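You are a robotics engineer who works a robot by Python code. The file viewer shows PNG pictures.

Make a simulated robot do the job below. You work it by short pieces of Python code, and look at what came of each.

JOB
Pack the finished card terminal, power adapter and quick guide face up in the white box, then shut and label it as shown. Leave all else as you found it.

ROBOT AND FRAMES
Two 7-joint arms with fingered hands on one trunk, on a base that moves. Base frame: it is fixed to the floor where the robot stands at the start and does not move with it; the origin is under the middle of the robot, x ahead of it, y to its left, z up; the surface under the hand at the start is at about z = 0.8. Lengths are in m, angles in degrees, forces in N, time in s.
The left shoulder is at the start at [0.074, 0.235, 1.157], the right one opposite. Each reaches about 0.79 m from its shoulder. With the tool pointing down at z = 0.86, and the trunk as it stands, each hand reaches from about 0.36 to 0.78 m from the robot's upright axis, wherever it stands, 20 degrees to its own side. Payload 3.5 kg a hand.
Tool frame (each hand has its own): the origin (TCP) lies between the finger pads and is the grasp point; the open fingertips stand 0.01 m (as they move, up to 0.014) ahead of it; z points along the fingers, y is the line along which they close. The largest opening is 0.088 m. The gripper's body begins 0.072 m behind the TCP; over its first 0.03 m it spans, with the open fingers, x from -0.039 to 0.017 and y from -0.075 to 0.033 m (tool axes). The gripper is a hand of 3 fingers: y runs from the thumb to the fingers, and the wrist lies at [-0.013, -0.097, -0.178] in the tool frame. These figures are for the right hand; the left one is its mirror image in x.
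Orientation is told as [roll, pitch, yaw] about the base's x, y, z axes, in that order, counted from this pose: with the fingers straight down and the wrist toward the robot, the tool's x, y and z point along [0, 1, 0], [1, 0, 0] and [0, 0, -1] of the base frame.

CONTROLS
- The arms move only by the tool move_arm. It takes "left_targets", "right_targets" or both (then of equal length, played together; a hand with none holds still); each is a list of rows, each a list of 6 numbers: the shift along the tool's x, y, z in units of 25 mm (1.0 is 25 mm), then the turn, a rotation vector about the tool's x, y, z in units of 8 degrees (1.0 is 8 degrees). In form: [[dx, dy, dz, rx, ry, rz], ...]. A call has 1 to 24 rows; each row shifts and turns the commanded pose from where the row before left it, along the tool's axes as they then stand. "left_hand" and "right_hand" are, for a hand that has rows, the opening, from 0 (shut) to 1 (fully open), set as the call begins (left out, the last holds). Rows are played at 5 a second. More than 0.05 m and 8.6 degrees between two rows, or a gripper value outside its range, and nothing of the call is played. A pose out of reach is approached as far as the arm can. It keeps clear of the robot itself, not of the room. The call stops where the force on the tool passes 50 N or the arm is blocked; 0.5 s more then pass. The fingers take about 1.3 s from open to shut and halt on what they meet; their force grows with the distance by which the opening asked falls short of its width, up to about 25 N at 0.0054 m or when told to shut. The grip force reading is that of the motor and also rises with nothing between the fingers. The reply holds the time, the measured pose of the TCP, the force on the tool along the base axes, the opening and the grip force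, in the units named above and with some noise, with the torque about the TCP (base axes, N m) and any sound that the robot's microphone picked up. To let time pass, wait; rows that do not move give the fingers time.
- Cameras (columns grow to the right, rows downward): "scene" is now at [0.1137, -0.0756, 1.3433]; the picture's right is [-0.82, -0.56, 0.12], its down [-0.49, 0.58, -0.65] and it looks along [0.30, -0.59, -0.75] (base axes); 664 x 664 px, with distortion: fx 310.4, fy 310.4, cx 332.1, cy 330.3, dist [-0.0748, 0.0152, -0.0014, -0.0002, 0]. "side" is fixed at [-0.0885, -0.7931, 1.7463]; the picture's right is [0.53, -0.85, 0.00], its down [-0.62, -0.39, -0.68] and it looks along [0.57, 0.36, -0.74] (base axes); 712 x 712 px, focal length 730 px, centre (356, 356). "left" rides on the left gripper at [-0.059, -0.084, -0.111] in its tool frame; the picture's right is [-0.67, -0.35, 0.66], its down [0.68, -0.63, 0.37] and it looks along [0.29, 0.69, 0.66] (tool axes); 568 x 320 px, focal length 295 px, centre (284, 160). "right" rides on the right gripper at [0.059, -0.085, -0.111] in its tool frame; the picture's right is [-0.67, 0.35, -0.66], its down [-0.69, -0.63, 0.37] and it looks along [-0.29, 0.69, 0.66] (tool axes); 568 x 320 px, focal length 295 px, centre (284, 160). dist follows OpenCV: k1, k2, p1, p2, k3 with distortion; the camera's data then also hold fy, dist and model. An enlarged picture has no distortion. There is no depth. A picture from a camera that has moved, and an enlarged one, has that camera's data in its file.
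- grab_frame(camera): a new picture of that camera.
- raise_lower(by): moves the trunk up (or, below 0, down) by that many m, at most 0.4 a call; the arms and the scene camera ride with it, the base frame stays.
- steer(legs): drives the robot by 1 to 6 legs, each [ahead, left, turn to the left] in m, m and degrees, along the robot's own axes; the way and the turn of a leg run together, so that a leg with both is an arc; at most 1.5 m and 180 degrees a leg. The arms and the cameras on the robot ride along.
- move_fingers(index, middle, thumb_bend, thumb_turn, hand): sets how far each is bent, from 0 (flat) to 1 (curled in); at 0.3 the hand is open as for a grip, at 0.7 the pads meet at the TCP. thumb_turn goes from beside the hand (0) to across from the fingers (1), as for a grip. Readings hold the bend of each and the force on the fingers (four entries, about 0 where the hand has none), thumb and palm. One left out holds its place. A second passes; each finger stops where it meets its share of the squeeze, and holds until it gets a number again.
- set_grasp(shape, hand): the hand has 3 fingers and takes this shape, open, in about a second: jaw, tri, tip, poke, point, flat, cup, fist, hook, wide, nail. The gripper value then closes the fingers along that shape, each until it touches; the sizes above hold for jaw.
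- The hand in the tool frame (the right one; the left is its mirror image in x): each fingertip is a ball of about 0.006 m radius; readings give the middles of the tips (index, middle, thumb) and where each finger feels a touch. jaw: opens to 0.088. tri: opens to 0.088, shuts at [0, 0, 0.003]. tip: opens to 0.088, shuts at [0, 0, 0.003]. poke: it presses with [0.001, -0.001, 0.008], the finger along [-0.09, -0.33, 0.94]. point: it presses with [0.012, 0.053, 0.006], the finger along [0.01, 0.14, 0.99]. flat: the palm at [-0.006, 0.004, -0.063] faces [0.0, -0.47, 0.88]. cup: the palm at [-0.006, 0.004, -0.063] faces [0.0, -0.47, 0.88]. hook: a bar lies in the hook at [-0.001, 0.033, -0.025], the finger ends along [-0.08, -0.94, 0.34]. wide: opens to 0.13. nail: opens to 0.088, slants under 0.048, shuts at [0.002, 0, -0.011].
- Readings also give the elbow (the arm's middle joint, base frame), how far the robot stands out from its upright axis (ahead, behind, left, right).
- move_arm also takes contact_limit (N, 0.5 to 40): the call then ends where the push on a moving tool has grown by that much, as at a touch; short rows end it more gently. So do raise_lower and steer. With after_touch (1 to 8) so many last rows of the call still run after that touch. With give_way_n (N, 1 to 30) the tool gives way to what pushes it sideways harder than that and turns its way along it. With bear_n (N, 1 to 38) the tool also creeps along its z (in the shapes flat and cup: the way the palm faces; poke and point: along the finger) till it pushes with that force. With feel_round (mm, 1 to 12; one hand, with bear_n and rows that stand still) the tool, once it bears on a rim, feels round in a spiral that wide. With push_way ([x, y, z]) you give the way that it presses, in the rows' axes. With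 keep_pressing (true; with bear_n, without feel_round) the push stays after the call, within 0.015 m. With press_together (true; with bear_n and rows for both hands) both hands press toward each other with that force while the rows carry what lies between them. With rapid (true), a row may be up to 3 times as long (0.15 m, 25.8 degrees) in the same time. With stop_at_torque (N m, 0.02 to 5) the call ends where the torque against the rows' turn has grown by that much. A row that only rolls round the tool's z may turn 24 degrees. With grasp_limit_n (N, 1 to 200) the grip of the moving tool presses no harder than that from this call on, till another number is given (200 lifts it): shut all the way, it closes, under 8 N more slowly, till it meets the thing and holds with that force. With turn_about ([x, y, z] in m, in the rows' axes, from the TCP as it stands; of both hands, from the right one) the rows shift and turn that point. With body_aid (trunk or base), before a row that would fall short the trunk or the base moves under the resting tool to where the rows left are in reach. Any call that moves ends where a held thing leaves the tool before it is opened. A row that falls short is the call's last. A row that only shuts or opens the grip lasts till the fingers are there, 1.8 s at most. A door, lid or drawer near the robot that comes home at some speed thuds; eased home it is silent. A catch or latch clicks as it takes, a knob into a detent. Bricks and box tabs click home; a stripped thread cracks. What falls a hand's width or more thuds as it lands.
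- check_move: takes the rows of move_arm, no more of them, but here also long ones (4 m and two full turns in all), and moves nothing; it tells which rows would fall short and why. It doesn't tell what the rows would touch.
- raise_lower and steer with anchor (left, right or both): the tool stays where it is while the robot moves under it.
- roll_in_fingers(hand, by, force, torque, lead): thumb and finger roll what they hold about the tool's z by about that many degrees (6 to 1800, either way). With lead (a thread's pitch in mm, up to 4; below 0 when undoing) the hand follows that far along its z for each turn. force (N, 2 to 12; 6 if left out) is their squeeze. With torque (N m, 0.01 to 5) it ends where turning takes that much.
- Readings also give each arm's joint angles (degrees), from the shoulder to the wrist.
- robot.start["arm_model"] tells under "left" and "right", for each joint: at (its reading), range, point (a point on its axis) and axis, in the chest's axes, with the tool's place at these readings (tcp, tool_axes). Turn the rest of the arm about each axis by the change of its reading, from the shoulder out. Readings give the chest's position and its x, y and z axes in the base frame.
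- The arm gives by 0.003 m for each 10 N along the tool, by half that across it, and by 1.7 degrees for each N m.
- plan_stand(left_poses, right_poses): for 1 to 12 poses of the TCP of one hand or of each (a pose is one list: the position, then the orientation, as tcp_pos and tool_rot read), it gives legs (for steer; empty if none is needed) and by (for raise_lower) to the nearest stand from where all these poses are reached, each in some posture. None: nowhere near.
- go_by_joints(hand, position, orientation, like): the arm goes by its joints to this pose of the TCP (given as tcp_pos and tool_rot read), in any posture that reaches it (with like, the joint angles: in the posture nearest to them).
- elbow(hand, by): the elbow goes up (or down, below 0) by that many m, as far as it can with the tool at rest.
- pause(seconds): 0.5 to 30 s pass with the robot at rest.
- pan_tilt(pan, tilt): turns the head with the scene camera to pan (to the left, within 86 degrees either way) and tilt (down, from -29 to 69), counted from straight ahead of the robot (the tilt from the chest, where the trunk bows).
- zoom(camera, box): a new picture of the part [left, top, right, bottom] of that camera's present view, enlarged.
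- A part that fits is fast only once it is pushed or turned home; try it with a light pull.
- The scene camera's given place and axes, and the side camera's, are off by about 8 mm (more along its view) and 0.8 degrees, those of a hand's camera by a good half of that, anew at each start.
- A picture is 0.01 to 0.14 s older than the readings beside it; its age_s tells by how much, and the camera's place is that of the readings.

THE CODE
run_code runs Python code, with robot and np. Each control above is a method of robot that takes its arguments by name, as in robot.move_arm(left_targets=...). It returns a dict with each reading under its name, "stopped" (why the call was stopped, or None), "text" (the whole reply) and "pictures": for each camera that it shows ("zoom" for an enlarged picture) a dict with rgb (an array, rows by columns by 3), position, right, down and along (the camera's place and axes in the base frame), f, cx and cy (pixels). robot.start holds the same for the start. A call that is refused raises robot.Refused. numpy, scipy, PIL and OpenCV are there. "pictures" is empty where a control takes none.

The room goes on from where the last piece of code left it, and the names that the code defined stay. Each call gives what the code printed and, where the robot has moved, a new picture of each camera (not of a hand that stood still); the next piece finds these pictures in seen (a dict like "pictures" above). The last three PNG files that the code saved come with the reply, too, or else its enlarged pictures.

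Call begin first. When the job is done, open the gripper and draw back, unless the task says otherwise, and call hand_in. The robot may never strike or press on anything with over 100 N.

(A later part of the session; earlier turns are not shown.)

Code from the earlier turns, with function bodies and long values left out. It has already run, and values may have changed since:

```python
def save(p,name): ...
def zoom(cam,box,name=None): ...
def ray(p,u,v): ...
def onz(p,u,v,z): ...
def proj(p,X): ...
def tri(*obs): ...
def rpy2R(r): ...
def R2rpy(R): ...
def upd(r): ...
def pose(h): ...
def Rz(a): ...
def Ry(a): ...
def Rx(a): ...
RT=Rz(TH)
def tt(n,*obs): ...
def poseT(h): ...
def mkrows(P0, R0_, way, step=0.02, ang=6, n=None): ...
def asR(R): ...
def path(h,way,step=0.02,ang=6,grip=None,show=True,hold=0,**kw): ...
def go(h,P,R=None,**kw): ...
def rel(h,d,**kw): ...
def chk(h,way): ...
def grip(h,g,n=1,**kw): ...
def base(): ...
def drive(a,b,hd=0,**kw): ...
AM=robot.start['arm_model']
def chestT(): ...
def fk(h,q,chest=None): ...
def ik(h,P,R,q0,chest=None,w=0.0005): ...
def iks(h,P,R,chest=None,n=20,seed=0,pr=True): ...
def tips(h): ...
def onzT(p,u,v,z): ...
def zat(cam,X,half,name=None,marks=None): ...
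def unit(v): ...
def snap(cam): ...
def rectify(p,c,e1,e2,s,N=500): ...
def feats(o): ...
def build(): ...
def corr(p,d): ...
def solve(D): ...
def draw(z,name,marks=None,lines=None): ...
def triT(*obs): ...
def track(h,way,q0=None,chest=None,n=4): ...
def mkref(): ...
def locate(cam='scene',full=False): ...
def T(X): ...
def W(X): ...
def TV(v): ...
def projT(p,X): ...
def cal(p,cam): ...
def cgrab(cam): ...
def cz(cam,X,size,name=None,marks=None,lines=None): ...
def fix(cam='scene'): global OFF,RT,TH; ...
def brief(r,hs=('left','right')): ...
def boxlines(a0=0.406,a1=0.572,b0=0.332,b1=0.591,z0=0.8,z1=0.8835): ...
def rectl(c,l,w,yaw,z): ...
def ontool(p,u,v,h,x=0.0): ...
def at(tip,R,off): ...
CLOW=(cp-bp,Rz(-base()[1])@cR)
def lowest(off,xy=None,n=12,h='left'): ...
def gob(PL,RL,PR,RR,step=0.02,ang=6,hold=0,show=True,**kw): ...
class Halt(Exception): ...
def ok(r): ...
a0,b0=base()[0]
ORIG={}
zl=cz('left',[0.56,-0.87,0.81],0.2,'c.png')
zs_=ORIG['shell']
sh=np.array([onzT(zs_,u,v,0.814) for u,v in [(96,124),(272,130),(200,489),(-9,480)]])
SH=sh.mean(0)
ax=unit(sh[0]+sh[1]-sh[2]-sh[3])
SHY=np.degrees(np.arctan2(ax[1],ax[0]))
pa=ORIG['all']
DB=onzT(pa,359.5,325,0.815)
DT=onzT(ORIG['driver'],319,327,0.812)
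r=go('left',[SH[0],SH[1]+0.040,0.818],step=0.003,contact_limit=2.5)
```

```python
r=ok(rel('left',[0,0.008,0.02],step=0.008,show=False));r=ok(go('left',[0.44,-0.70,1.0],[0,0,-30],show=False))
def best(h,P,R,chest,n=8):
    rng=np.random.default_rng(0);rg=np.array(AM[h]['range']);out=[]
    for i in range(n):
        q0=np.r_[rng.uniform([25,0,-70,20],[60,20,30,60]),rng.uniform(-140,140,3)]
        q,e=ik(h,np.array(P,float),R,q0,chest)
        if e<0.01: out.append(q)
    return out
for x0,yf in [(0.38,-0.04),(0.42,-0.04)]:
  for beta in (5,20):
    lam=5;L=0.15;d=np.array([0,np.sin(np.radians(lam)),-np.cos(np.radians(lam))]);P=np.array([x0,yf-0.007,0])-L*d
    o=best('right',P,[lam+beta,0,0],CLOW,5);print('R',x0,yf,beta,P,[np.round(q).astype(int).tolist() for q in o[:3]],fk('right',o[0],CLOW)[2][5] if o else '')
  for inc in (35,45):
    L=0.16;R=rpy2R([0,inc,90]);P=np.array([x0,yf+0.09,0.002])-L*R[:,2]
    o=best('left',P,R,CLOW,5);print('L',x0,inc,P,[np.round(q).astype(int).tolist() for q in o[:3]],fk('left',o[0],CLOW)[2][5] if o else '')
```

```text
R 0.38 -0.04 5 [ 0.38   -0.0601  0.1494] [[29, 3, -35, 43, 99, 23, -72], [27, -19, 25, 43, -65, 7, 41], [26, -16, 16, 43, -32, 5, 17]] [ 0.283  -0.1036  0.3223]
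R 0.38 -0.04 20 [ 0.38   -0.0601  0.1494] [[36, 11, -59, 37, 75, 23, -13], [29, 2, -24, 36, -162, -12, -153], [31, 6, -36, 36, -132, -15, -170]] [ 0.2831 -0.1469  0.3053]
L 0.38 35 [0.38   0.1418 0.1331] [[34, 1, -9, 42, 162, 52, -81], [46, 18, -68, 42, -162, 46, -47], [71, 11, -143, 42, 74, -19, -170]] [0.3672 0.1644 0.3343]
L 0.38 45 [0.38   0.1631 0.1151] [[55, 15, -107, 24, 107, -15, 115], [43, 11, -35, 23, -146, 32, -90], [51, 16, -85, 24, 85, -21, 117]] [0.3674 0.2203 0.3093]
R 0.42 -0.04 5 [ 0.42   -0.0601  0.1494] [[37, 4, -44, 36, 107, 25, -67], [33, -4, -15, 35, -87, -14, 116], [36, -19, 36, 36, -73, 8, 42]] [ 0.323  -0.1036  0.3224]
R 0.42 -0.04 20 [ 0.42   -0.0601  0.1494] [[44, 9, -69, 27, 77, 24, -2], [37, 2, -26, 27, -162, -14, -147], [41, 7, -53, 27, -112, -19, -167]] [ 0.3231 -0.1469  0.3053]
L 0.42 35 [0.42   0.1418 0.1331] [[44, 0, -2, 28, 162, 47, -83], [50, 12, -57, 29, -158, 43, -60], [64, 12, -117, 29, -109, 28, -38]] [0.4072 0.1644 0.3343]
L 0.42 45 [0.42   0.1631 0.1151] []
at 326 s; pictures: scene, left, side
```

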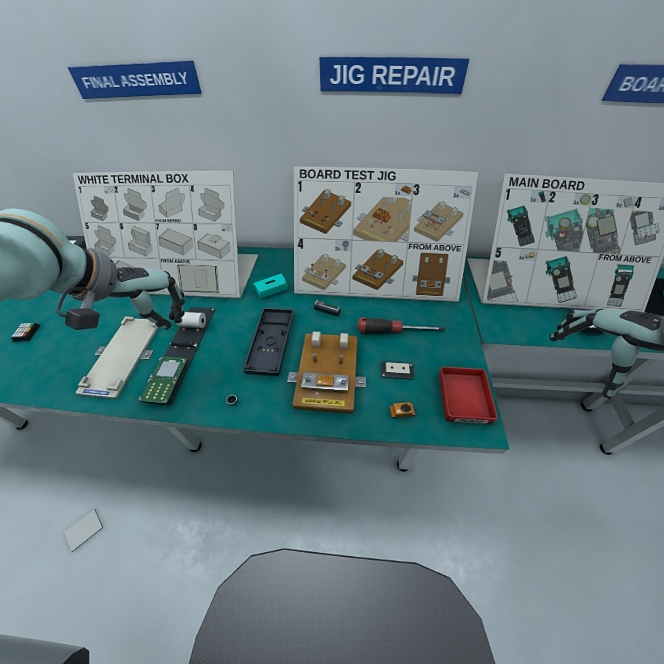

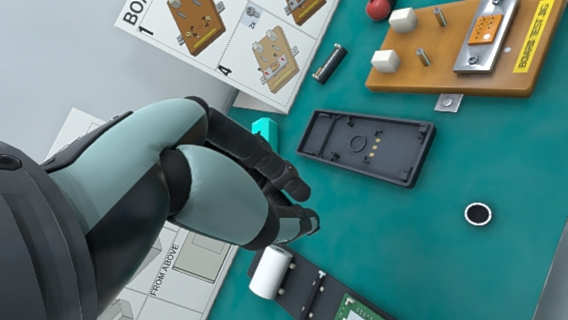

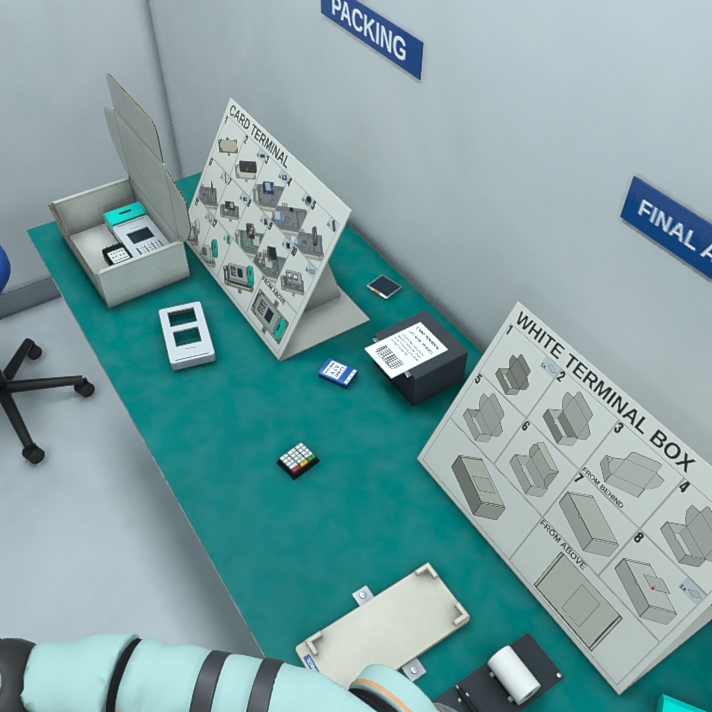

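```python
r=ok(drive(0.0,-0.84,0));upd(robot.pan_tilt(pan=-5,tilt=42));fix()
dax=unit((DT-DB)*[1,1,0]);DY=np.degrees(np.arctan2(dax[1],dax[0]))+90;DG=DB+dax*0.075;print(DG,DY)
r=ok(go('right',[DG[0],DG[1],0.90],[0,0,DY],grip=0.62,hold=2))
r=ok(go('right',[DG[0],DG[1],0.85],step=0.01,hold=1,show=False))
r=ok(go('right',[DG[0],DG[1],0.817],step=0.005,contact_limit=3));print(tips('right'))
z=cz('scene',DG,0.25,'a.png',tips('right'),[[DB,DT]])
```

```text
base (array([-0.0094, -0.8342]), np.float64(-0.06833603801690202)) [0.497, 0.265, 0.6, 0.583]
t=327.6 stopped=None
 l T[ 0.4512 -0.5349  0.9999] rpyT[  0.   -0.1 -29.7] F_T[ 0.2  0.2 -0.3] gap 0.0032 gf 0.0 ff [0.0, 0.1, 0.0, 0.0, 0.0, 0.1] J[ 38  93 -26 122 103 -63  33]
 r T[ 0.4198 -1.1407  1.0036] rpyT[ 0.   0.  19.7] F_T[0.1 0.4 0.1] gap 0.0830 gf 0.0 ff [0.0, 0.0, 0.0, 0.0, 0.1, 0.0] J[-28 117  30 127  95 -42  46]
  >> stops so far: 1, the hardest at 51 N
world->odo shift [ 0.0002 -0.0011  0.0001] turn 0.0 n [400] rms 0.19
[ 0.6278 -1.0723  0.815 ] 2.286214554957837
t=331.4 stopped=None
 r T[ 0.5476 -1.1014  0.938 ] rpyT[ 0.2 -0.1  9. ] F_T[-0.2  0.1  0.5] gap 0.0543 gf 0.0 ff [0.1, 0.0, 0.0, 0.1, 0.0, 0.0] J[-64 146  55  99  82 -33  68]
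  >> right hand out of reach, approached as far as the arm can: row 9 (row 9: joint 1, 2 at its end (1 is at the shoulder); short by 0.017 m and 1.0 degrees) | stops so far: 1, the hardest at 51 N
t=331.4 stopped=None
 l T[ 0.4521 -0.5362  0.9998] rpyT[  0.1  -0.1 -29.7] F_T[ 0.6 -0.3  0.2] gap 0.0032 gf 0.0 ff [0.0, 0.1, 0.0, 0.1, 0.0, 0.0] J[ 38  93 -25 123 104 -63  33]
 r T[ 0.5476 -1.1014  0.938 ] rpyT[ 0.2 -0.1  9. ] F_T[-0.2  0.1  0.5] gap 0.0543 gf 0.0 ff [0.1, 0.0, 0.0, 0.1, 0.0, 0.0] J[-64 146  55  99  82 -33  68]
  >> right hand out of reach, approached as far as the arm can: row 9 (row 9: joint 1, 2 at its end (1 is at the shoulder); short by 0.017 m and 1.0 degrees) | stops so far: 1, the hardest at 51 N
Traceback (most recent call last):
  File "code63", line 4, in <module>
    r=ok(go('right',[DG[0],DG[1],0.90],[0,0,DY],grip=0.62,hold=2))
  File "code59", line 15, in ok
    brief(r); raise Halt(str(r['stopped']))
              ^^^^^^^^^^^^^^^^^^^^^^^^^^^^^
Halt: None
at 331 s; pictures: scene, right, left, side, 513_zoom.png
```

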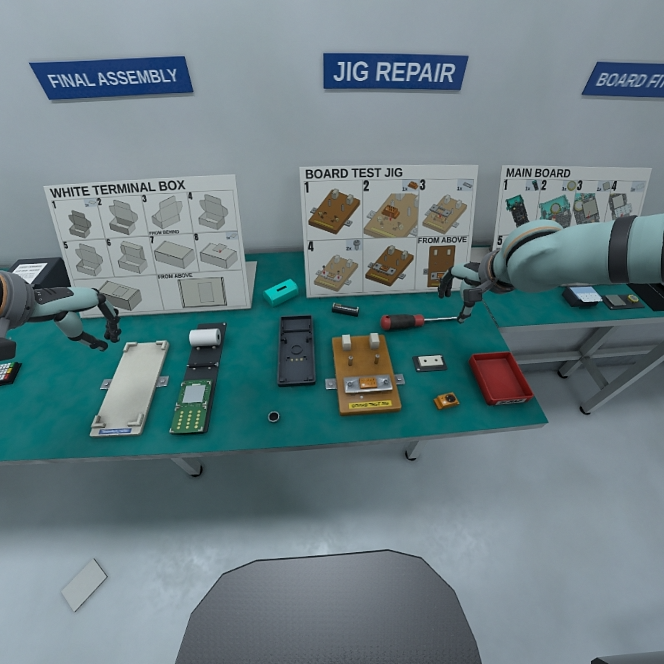

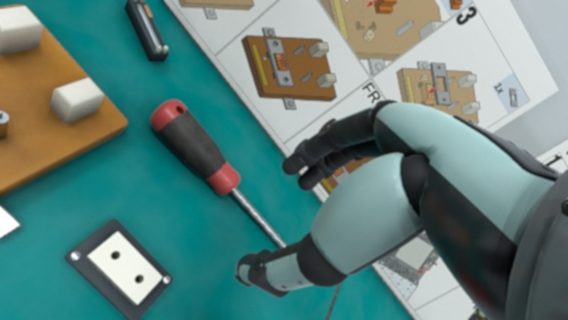

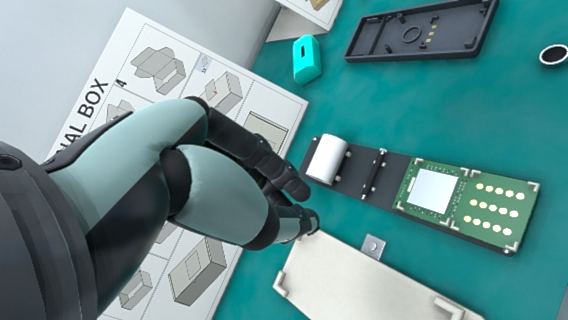

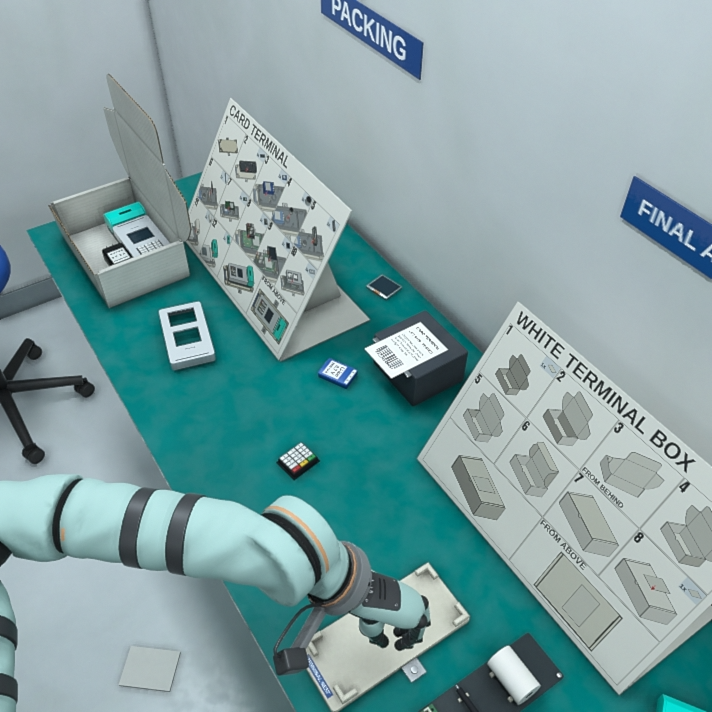

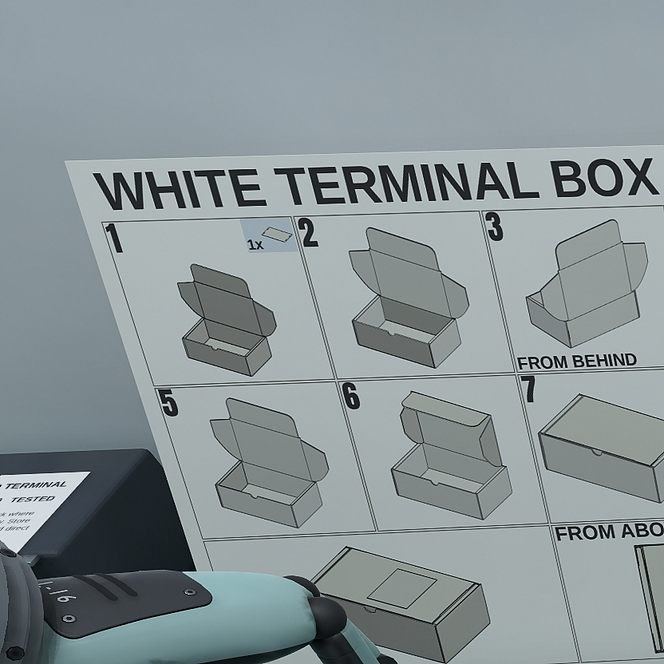

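```python
def gj(h,P,R,like=None):
    a=dict(hand=h,position=[float(x) for x in W(P)],orientation=[float(x) for x in R2rpy(RT@asR(R))])
    if like is not None: a['like']=[float(x) for x in like]
    r=upd(robot.go_by_joints(**a));brief(r,(h,));return r
_brief=brief
def brief(r,hs=('left','right')):
    r=dict(r);r['text']='\n'.join(l for l in r['text'].split('\n') if not l.startswith('stops so far'));_brief(r,hs)
r=go('right',[0.44,-1.16,1.03],[0,0,15])
r=gj('right',[0.46,-1.13,1.02],[0,0,10],[45,75,-30,125,90,-90,75])
ok(r)
r=ok(go('right',[DG[0],DG[1],0.90],[0,0,DY],grip=0.62,hold=2))
r=ok(go('right',[DG[0],DG[1],0.85],step=0.01,hold=1,show=False))
r=ok(go('right',[DG[0],DG[1],0.817],step=0.005,contact_limit=3));print(tips('right'))
z=cz('scene',DG,0.25,'a.png',tips('right'),[[DB,DT]])
```

```text
t=334.1 stopped=None
 r T[ 0.4434 -1.1583  1.0292] rpyT[-0.2 -0.1 14.7] F_T[-0.2 -0.4 -0.5] gap 0.0543 gf 0.0 ff [0.0, 0.1, 0.0, 0.0, 0.0, 0.1] J[-42 117  49 121 100 -49  47]
t=336.6 stopped=None
 r T[ 0.4594 -1.1297  1.0201] rpyT[-0.1  0.  10.1] F_T[-0.2  0.1  0.1] gap 0.0543 gf 0.1 ff [0.0, 0.0, 0.0, 0.1, 0.0, 0.1] J[ 42  85 -23 126  94 -84  67]
t=339.4 stopped=None
 r T[ 0.6269 -1.0727  0.8994] rpyT[-0.1  0.   2.4] F_T[ 0.2 -0.9 -0.1] gap 0.0543 gf 0.1 ff [0.1, 0.1, 0.0, 0.0, 0.0, 0.0] J[ 57  48 -41  85  67 -81  62]
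t=342.8 stopped=None
 r T[ 0.6277 -1.0724  0.8179] rpyT[-0.1  0.   2.4] F_T[-0.4 -0.6 -0.2] gap 0.0543 gf 0.0 ff [0.0, 0.1, 0.0, 0.0, 0.1, 0.1] J[ 52  43 -43  77  57 -69  57]
[[ 0.6603 -1.0659  0.8145]
 [ 0.6608 -1.0803  0.815 ]
 [ 0.5936 -1.0745  0.8163]]
at 343 s; pictures: scene, right, side, a.png
```

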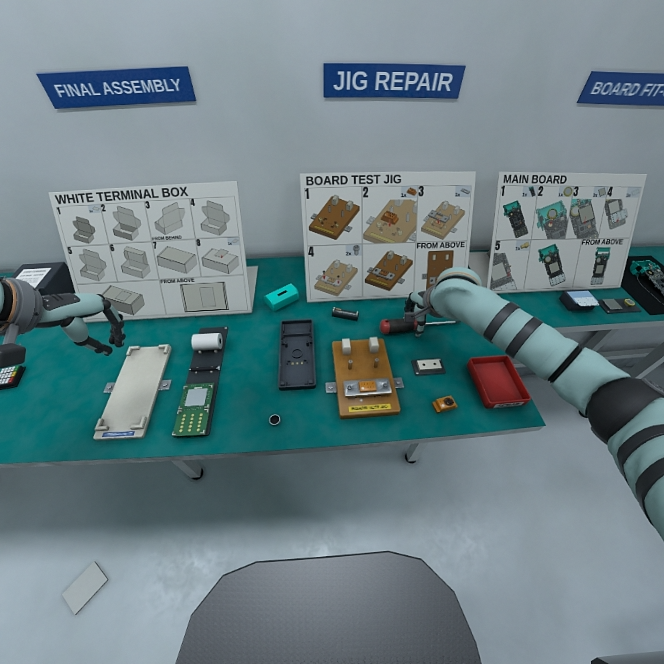

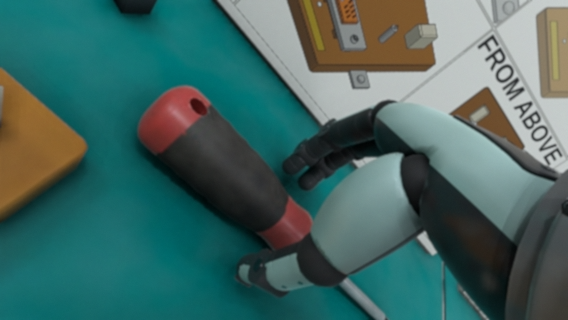

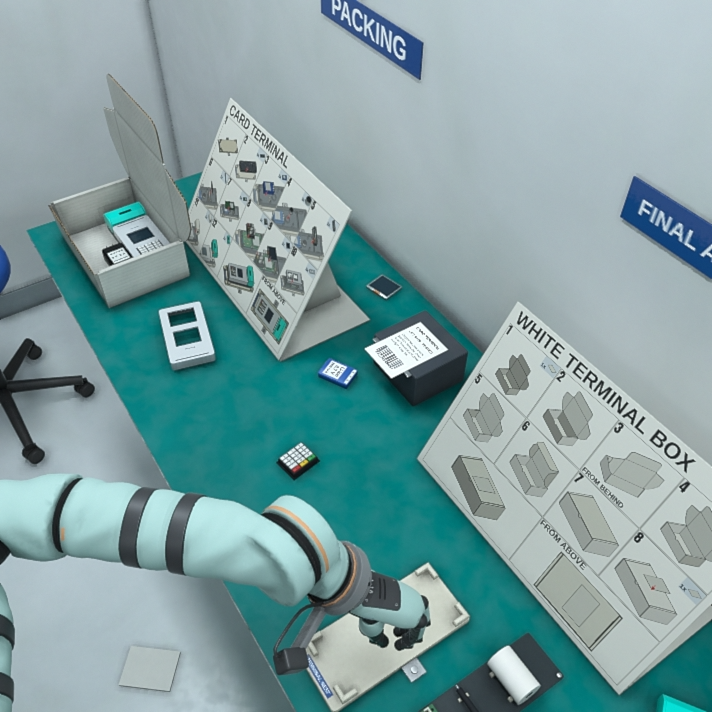

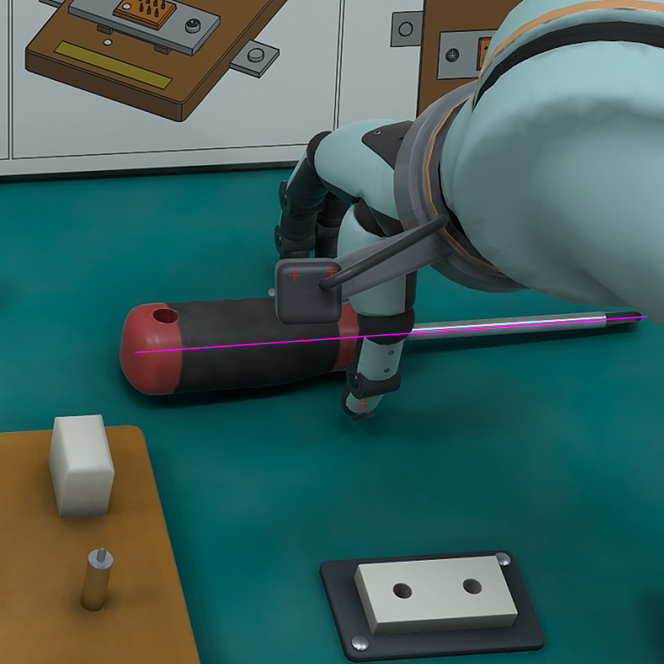

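```python
r=ok(rel('right',[0,0,-0.003],hold=1,show=False))
r=ok(grip('right',0.0,n=10,grasp_limit_n=15));print(r['right_fingertips'],r.get('right_touch'))
DRV_GRIP=poseT('right')
r=ok(rel('right',[0,0,0.012],step=0.003,contact_limit=6));print(r.get('right_touch'))
r=ok(rel('right',[0,0,0.03],step=0.008,hold=3));print(r.get('right_touch'))
z=cz('scene',DG+[0,0,0.03],0.25,'a.png',tips('right'))
```

```text
t=346.9 stopped=None
 r T[ 0.6278 -1.0731  0.8168] rpyT[-0.1 -0.1  2.4] F_T[0.  0.1 0.3] gap 0.0204 gf 11.0 ff [6.8, 3.4, 0.1, 0.1, 9.8, 0.0] J[ 52  43 -43  77  57 -68  57]
[[0.0035, 0.0141, 0.0028], [-0.009, 0.0149, 0.0029], [-0.0008, -0.0189, 0.0025]] [[0.0053, 0.0108, 0.0032], [-0.0102, 0.0103, 0.0023], [0.0011, -0.014, 0.0028]]
t=348.2 stopped=None
 r T[ 0.6278 -1.0731  0.8271] rpyT[-0.1 -0.1  2.4] F_T[ 0.2 -0.8 -0.8] gap 0.0200 gf 14.0 ff [7.0, 3.2, 0.0, 0.0, 10.1, 0.0] J[ 52  44 -43  79  58 -70  57]
[[0.0045, 0.0114, 0.0034], [-0.0096, 0.0108, 0.0021], [0.0007, -0.0157, 0.0031]]
t=349.8 stopped=None
 r T[ 0.6281 -1.0738  0.8576] rpyT[-0.1 -0.1  2.4] F_T[-1.   1.2 -0.7] gap 0.0179 gf 14.9 ff [9.2, 4.9, 0.0, 0.1, 13.6, 0.0] J[ 54  45 -42  82  62 -75  59]
[[0.0053, 0.0118, 0.0038], [-0.0096, 0.0106, 0.0034], [-0.0003, -0.0138, 0.0029]]
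at 350 s; pictures: scene, right, side, a.png
```

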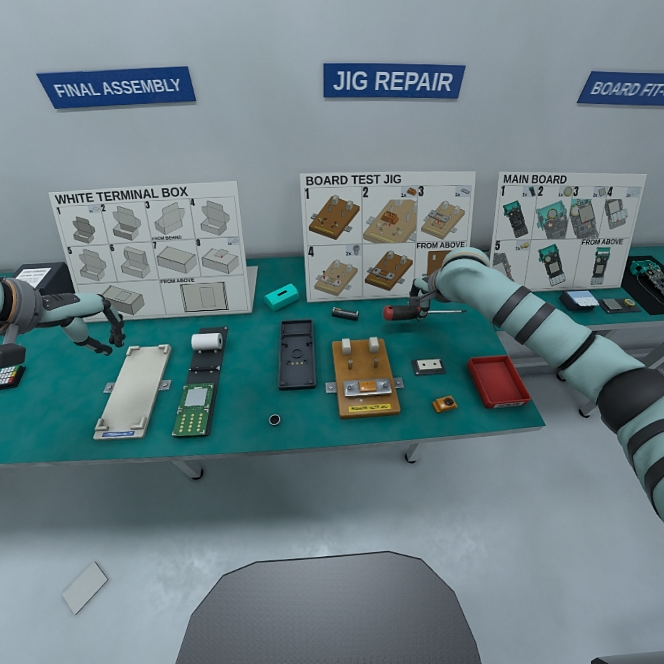

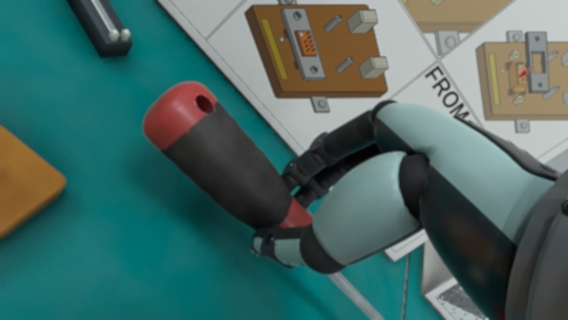

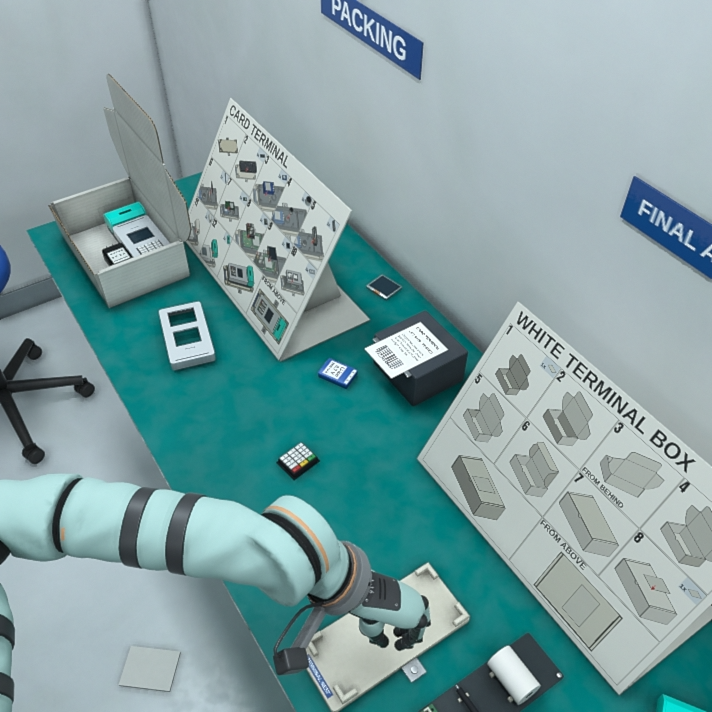

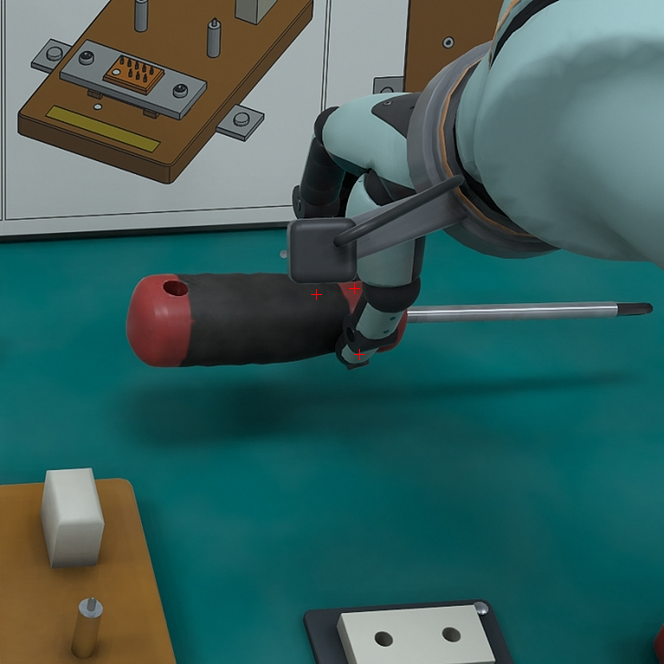

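```python
r=ok(rel('right',[0,0,0.07],step=0.012,show=False))
r=ok(go('right',[0.50,-0.92,0.93],[0,0,0],step=0.012,hold=1));print(r.get('right_touch'))
chk('left',[([0.50,-0.66,0.97],[-45,0,0]),([0.50,-0.74,0.93],[-90,0,0]),([0.50,-0.885,0.93],[-90,0,0])])
r=ok(path('left',[([0.50,-0.66,0.98],[-45,0,0]),([0.50,-0.78,0.93],[-90,0,0])],grip=0.8,hold=2))
zc=cz('scene',[0.5,-0.92,0.93],0.3,'a.png',tips('left'));zl=cz('left',[0.5,-0.92,0.93],0.16,'b.png')
```

```text
t=355.3 stopped=None
 r T[ 0.5029 -0.9222  0.9297] rpyT[0.  0.1 0. ] F_T[-0.5 -0.1 -0.3] gap 0.0179 gf 14.9 ff [9.2, 4.9, 0.1, 0.0, 13.6, 0.1] J[  60   39  -50  114   72 -117  108]
[[0.0051, 0.0109, 0.0033], [-0.01, 0.0109, 0.0033], [0.0001, -0.0134, 0.003]]
7 rows: every row is in reach
left fingertips at the last pose, as now bent (base frame): [[0.081, -1.015, 0.936], [0.081, -1.016, 0.922], [0.066, -1.008, 0.931]]
t=359.6 stopped=None
 l T[ 0.4983 -0.7793  0.933 ] rpyT[-89.7  -0.1  -0.3] F_T[ 0.  -1.4 -0.5] gap 0.0701 gf 0.1 ff [0.0, 0.0, 0.0, 0.1, 0.0, 0.0] J[ 21  33 -26 102 111 -23  27]
at 360 s; pictures: scene, right, left, side, a.png, b.png
```

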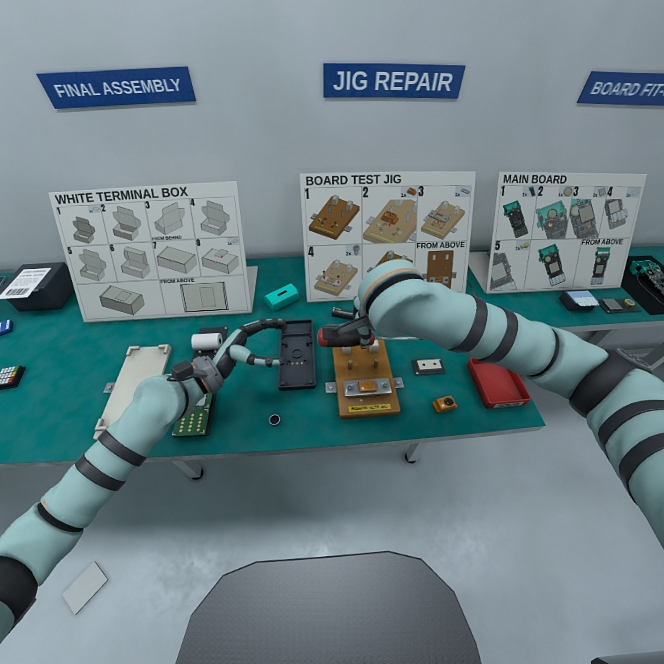

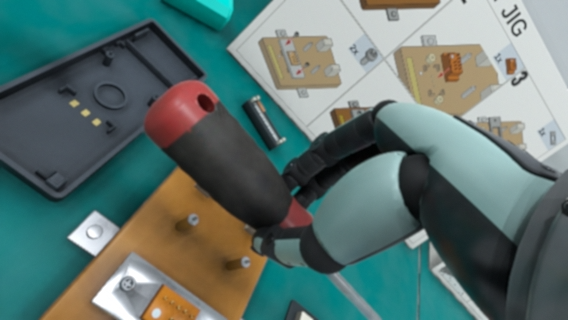

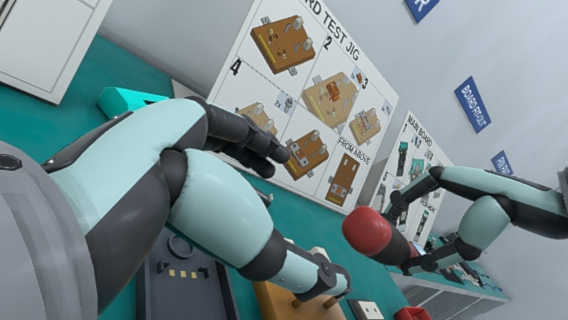

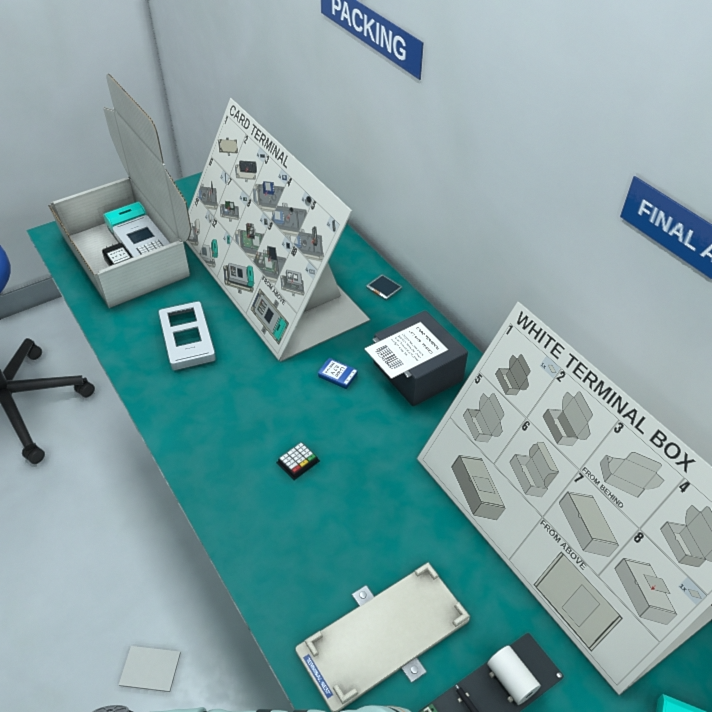

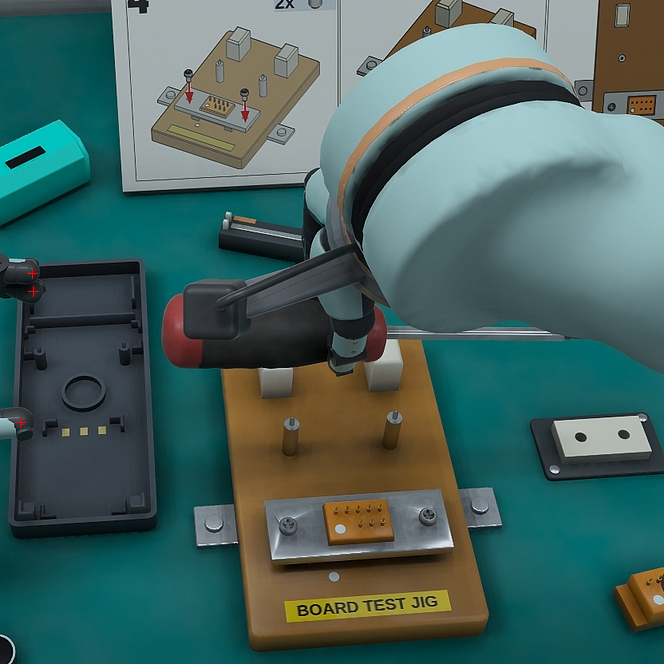

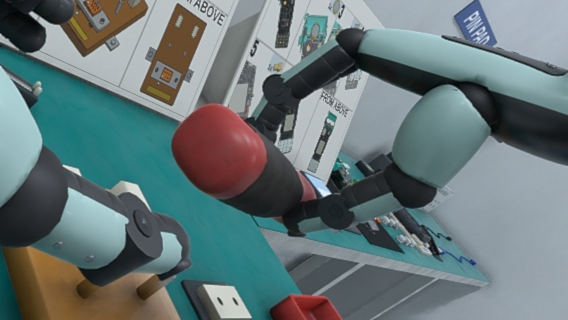

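```python
pr=cgrab('right')
cap,e=triT((zc,183,331),(zl,219,151),(pr,181,117));print(cap,e)
P,R=poseT('right');neck=P+R@[-0.001,-0.0015,0.003];u=unit(neck-cap);print(neck,u)
butt=cap-u*0.010
# left tool frame: z along the screwdriver, y toward +a
zz=u;yy=unit(np.array([1.,0,0])-zz*zz[0]);RLd=np.array([np.cross(yy,zz),yy,zz]).T;print(R2rpy(RLd))
Pg=butt+u*0.044-RLd[:,0]*0.001
r=ok(go('left',Pg-u*0.06,RLd,hold=1))
r=ok(go('left',Pg,RLd,step=0.008,contact_limit=3));print(tips('left'))
zc=cz('scene',[0.5,-0.9,0.93],0.25,'a.png',tips('left'))
```

```text
[ 0.5013 -0.8546  0.9326] [0.0022, 0.0014, 0.0014]
[ 0.5008 -0.9244  0.926 ] [-0.008  -0.9956 -0.0938]
[-84.6182   0.043   -0.4562]
t=360.5 stopped=None
 l T[ 0.5041 -0.8315  0.9345] rpyT[-85.   -0.1  -0.4] F_T[-0.8  0.3 -0.1] gap 0.0701 gf 0.1 ff [0.0, 0.0, 0.0, 0.0, 0.0, 0.1] J[ 29  33 -36 102  76 -16  59]
t=363.2 stopped=None
 l T[ 0.4988 -0.8877  0.9315] rpyT[-84.4   0.4  -0.4] F_T[-0.7 -0.3 -0.4] gap 0.0701 gf 0.0 ff [0.0, 0.0, 0.0, 0.0, 0.1, 0.1] J[ 28  20 -33 100  61 -24  67]
[[ 0.5395 -0.893   0.9353]
 [ 0.5399 -0.891   0.9223]
 [ 0.4574 -0.8896  0.9316]]
at 363 s; pictures: scene, left, side, a.png
```

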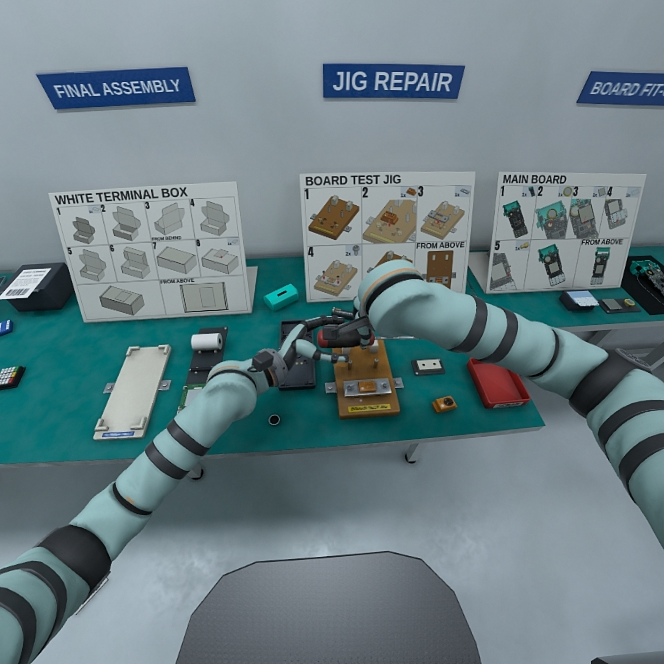

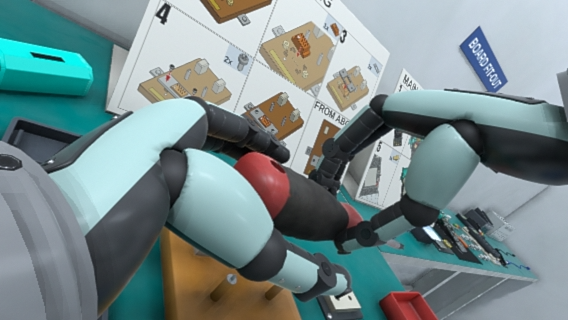

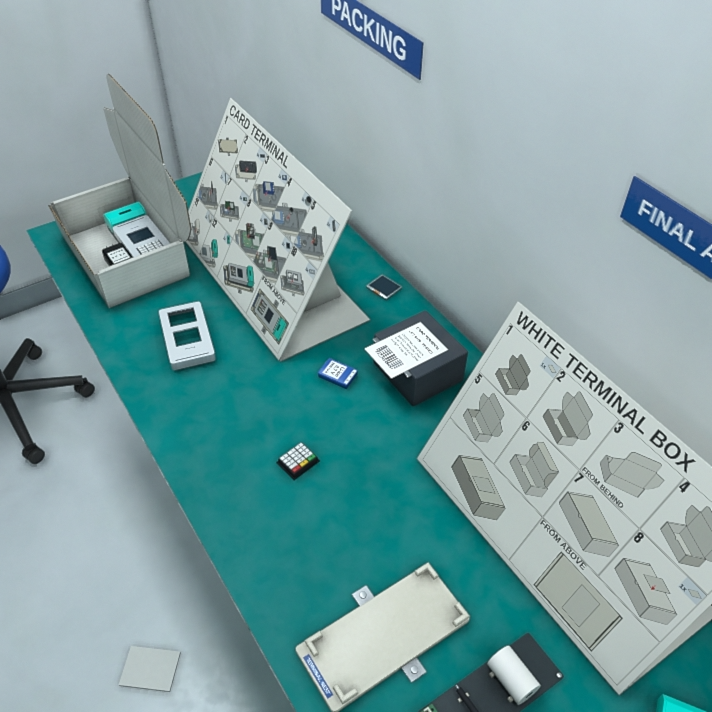

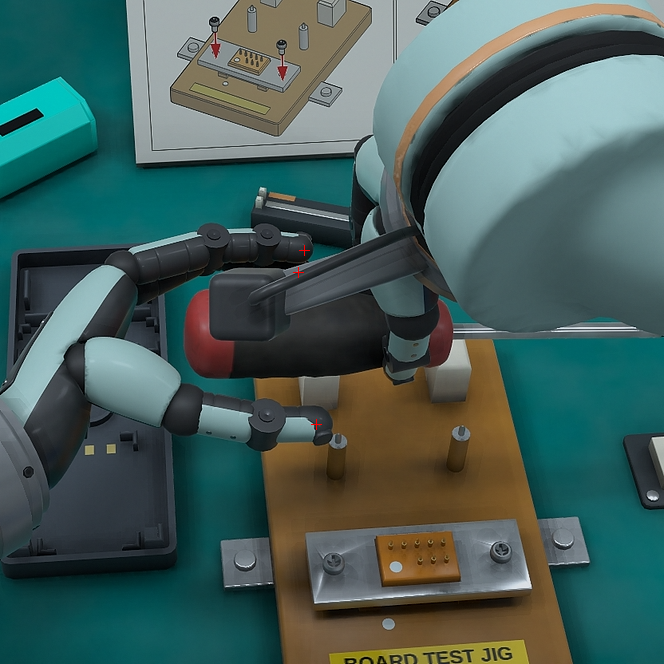

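```python
Pg=butt+u*0.055-RLd[:,0]*0.0015
r=go('left',Pg,RLd,step=0.003,contact_limit=3,hold=1)
r=grip('left',0.0,n=12,grasp_limit_n=22);print(r['left_fingertips'],r.get('left_touch'));brief(r,('right',))
zc=cz('scene',[0.5,-0.9,0.93],0.22,'a.png',tips('left'))
```

```text
t=364.6 stopped=None
 l T[ 0.5018 -0.8993  0.9282] rpyT[-84.4  -0.   -0.4] F_T[-0.5 -0.2 -0.5] gap 0.0701 gf 0.0 ff [0.0, 0.0, 0.0, 0.1, 0.0, 0.1] J[ 29  18 -34  98  60 -23  66]
t=368.8 stopped=None
 l T[ 0.5019 -0.8994  0.9286] rpyT[-84.5   0.   -0.4] F_T[ 0.  -1.4  0.7] gap 0.0201 gf 21.9 ff [14.2, 7.5, 0.0, 0.0, 21.4, 0.0] J[ 29  18 -33  98  60 -24  66]
[[-0.0032, 0.0174, 0.0027], [0.0101, 0.0155, 0.0028], [0.0003, -0.0204, 0.0024]] [[-0.0031, 0.0145, 0.0031], [0.0064, 0.0128, 0.0037], [-0.0007, -0.017, 0.0019]]
t=368.8 stopped=None
 r T[ 0.5024 -0.9236  0.9289] rpyT[0.  0.1 0. ] F_T[ 0.7  0.4 -1. ] gap 0.0182 gf 15.1 ff [9.8, 5.1, 0.0, 0.0, 13.9, 0.1] J[  60   39  -50  114   72 -116  108]
at 369 s; pictures: scene, left, side, a.png
```

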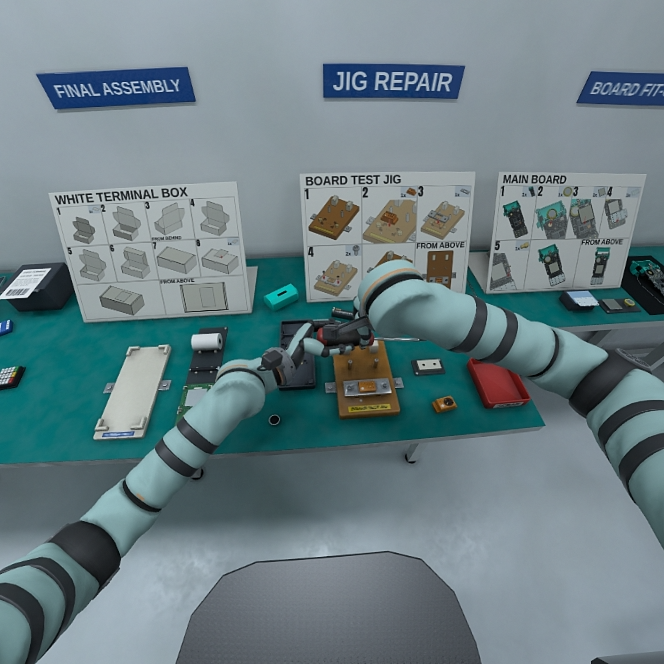

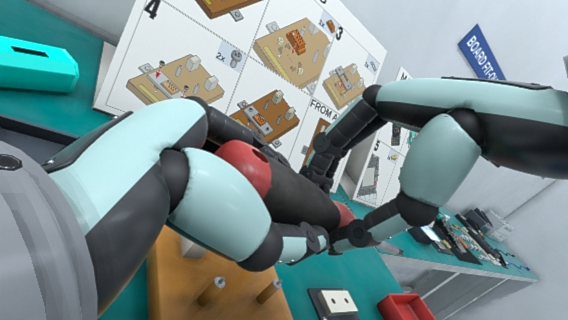

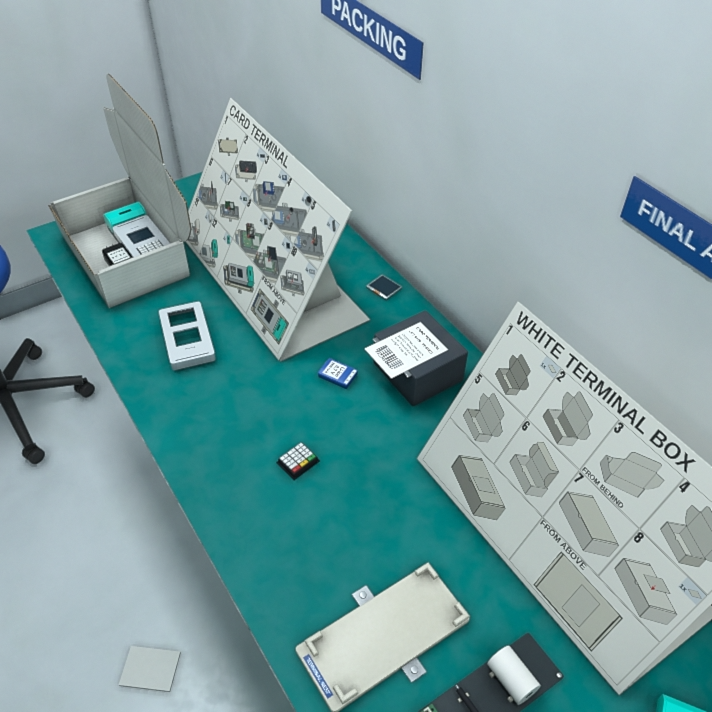

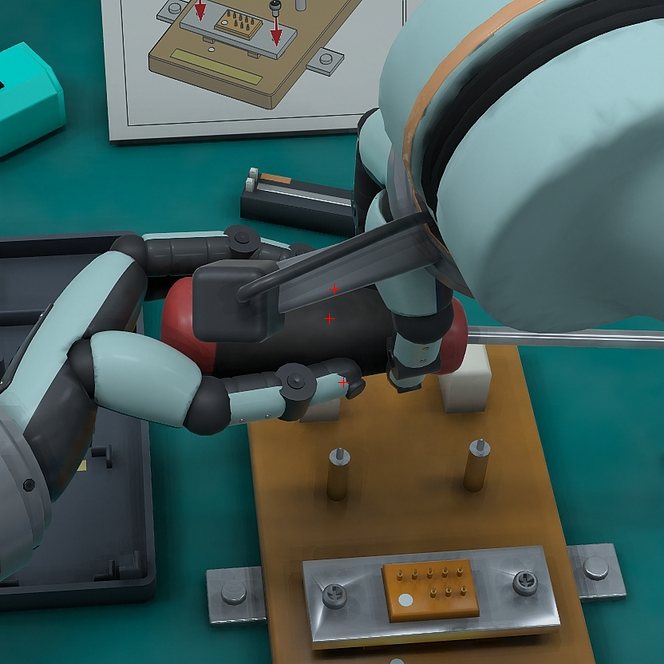

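```python
HAND_L=poseT('left');HAND_R=poseT('right')
r=ok(grip('right',0.6,n=8));brief(r,('left',))
r=ok(rel('right',[0,-0.01,0.05],step=0.008,contact_limit=4))
r=ok(go('right',[0.45,-1.12,1.02],[0,0,20]))
z0=cz('scene',[0.5,-0.95,0.92],0.26,'a.png',tips('left'));l0=cgrab('left')
r=upd(robot.pause(seconds=8));brief(r,('left',));print(r['left_fingertips'],r.get('left_touch'))
z1=cz('scene',[0.5,-0.95,0.92],0.26,'b.png',tips('left'))
```

```text
t=371.8 stopped=None
 r T[ 0.5025 -0.9238  0.9285] rpyT[0.  0.1 0. ] F_T[-0.5 -0.4  0.2] gap 0.0515 gf 0.1 ff [0.1, 0.0, 0.1, 0.0, 0.1, 0.0] J[  60   39  -50  114   72 -116  108]
t=371.8 stopped=None
 l T[ 0.502  -0.8992  0.9284] rpyT[-84.4  -0.   -0.4] F_T[ 0.3 -0.3  0.5] gap 0.0205 gf 21.9 ff [14.2, 8.1, 0.1, 0.0, 21.0, 0.0] J[ 29  18 -33  98  60 -24  66]
t=374.3 stopped=None
 r T[ 0.503  -0.9319  0.9795] rpyT[0.  0.1 0. ] F_T[-0.8 -0.6 -0.4] gap 0.0519 gf 0.1 ff [0.1, 0.0, 0.0, 0.0, 0.0, 0.1] J[  66   42  -47  116   83 -122  112]
t=377.4 stopped=None
 r T[ 0.4466 -1.1191  1.0177] rpyT[ 0.4 -0.1 19.7] F_T[ 0.1 -0.6 -0.5] gap 0.0519 gf 0.2 ff [0.0, 0.0, 0.1, 0.0, 0.0, 0.1] J[ 33  74  -9 126  99 -94  57]
t=385.4 stopped=None
 l T[ 0.5011 -0.9003  0.9289] rpyT[-84.2   0.1  -0.5] F_T[0.1 0.6 0.7] gap 0.0201 gf 21.9 ff [14.9, 8.3, 0.1, 0.1, 20.7, 0.0] J[ 29  18 -33  98  60 -24  66]
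[[-0.005, 0.0183, 0.0032], [0.0098, 0.016, 0.0032], [0.0029, -0.0194, 0.002]] [[-0.0045, 0.0151, 0.0031], [0.0081, 0.0125, 0.0031], [0.002, -0.0165, 0.0011]]
at 385 s; pictures: scene, right, side, a.png, b.png
```

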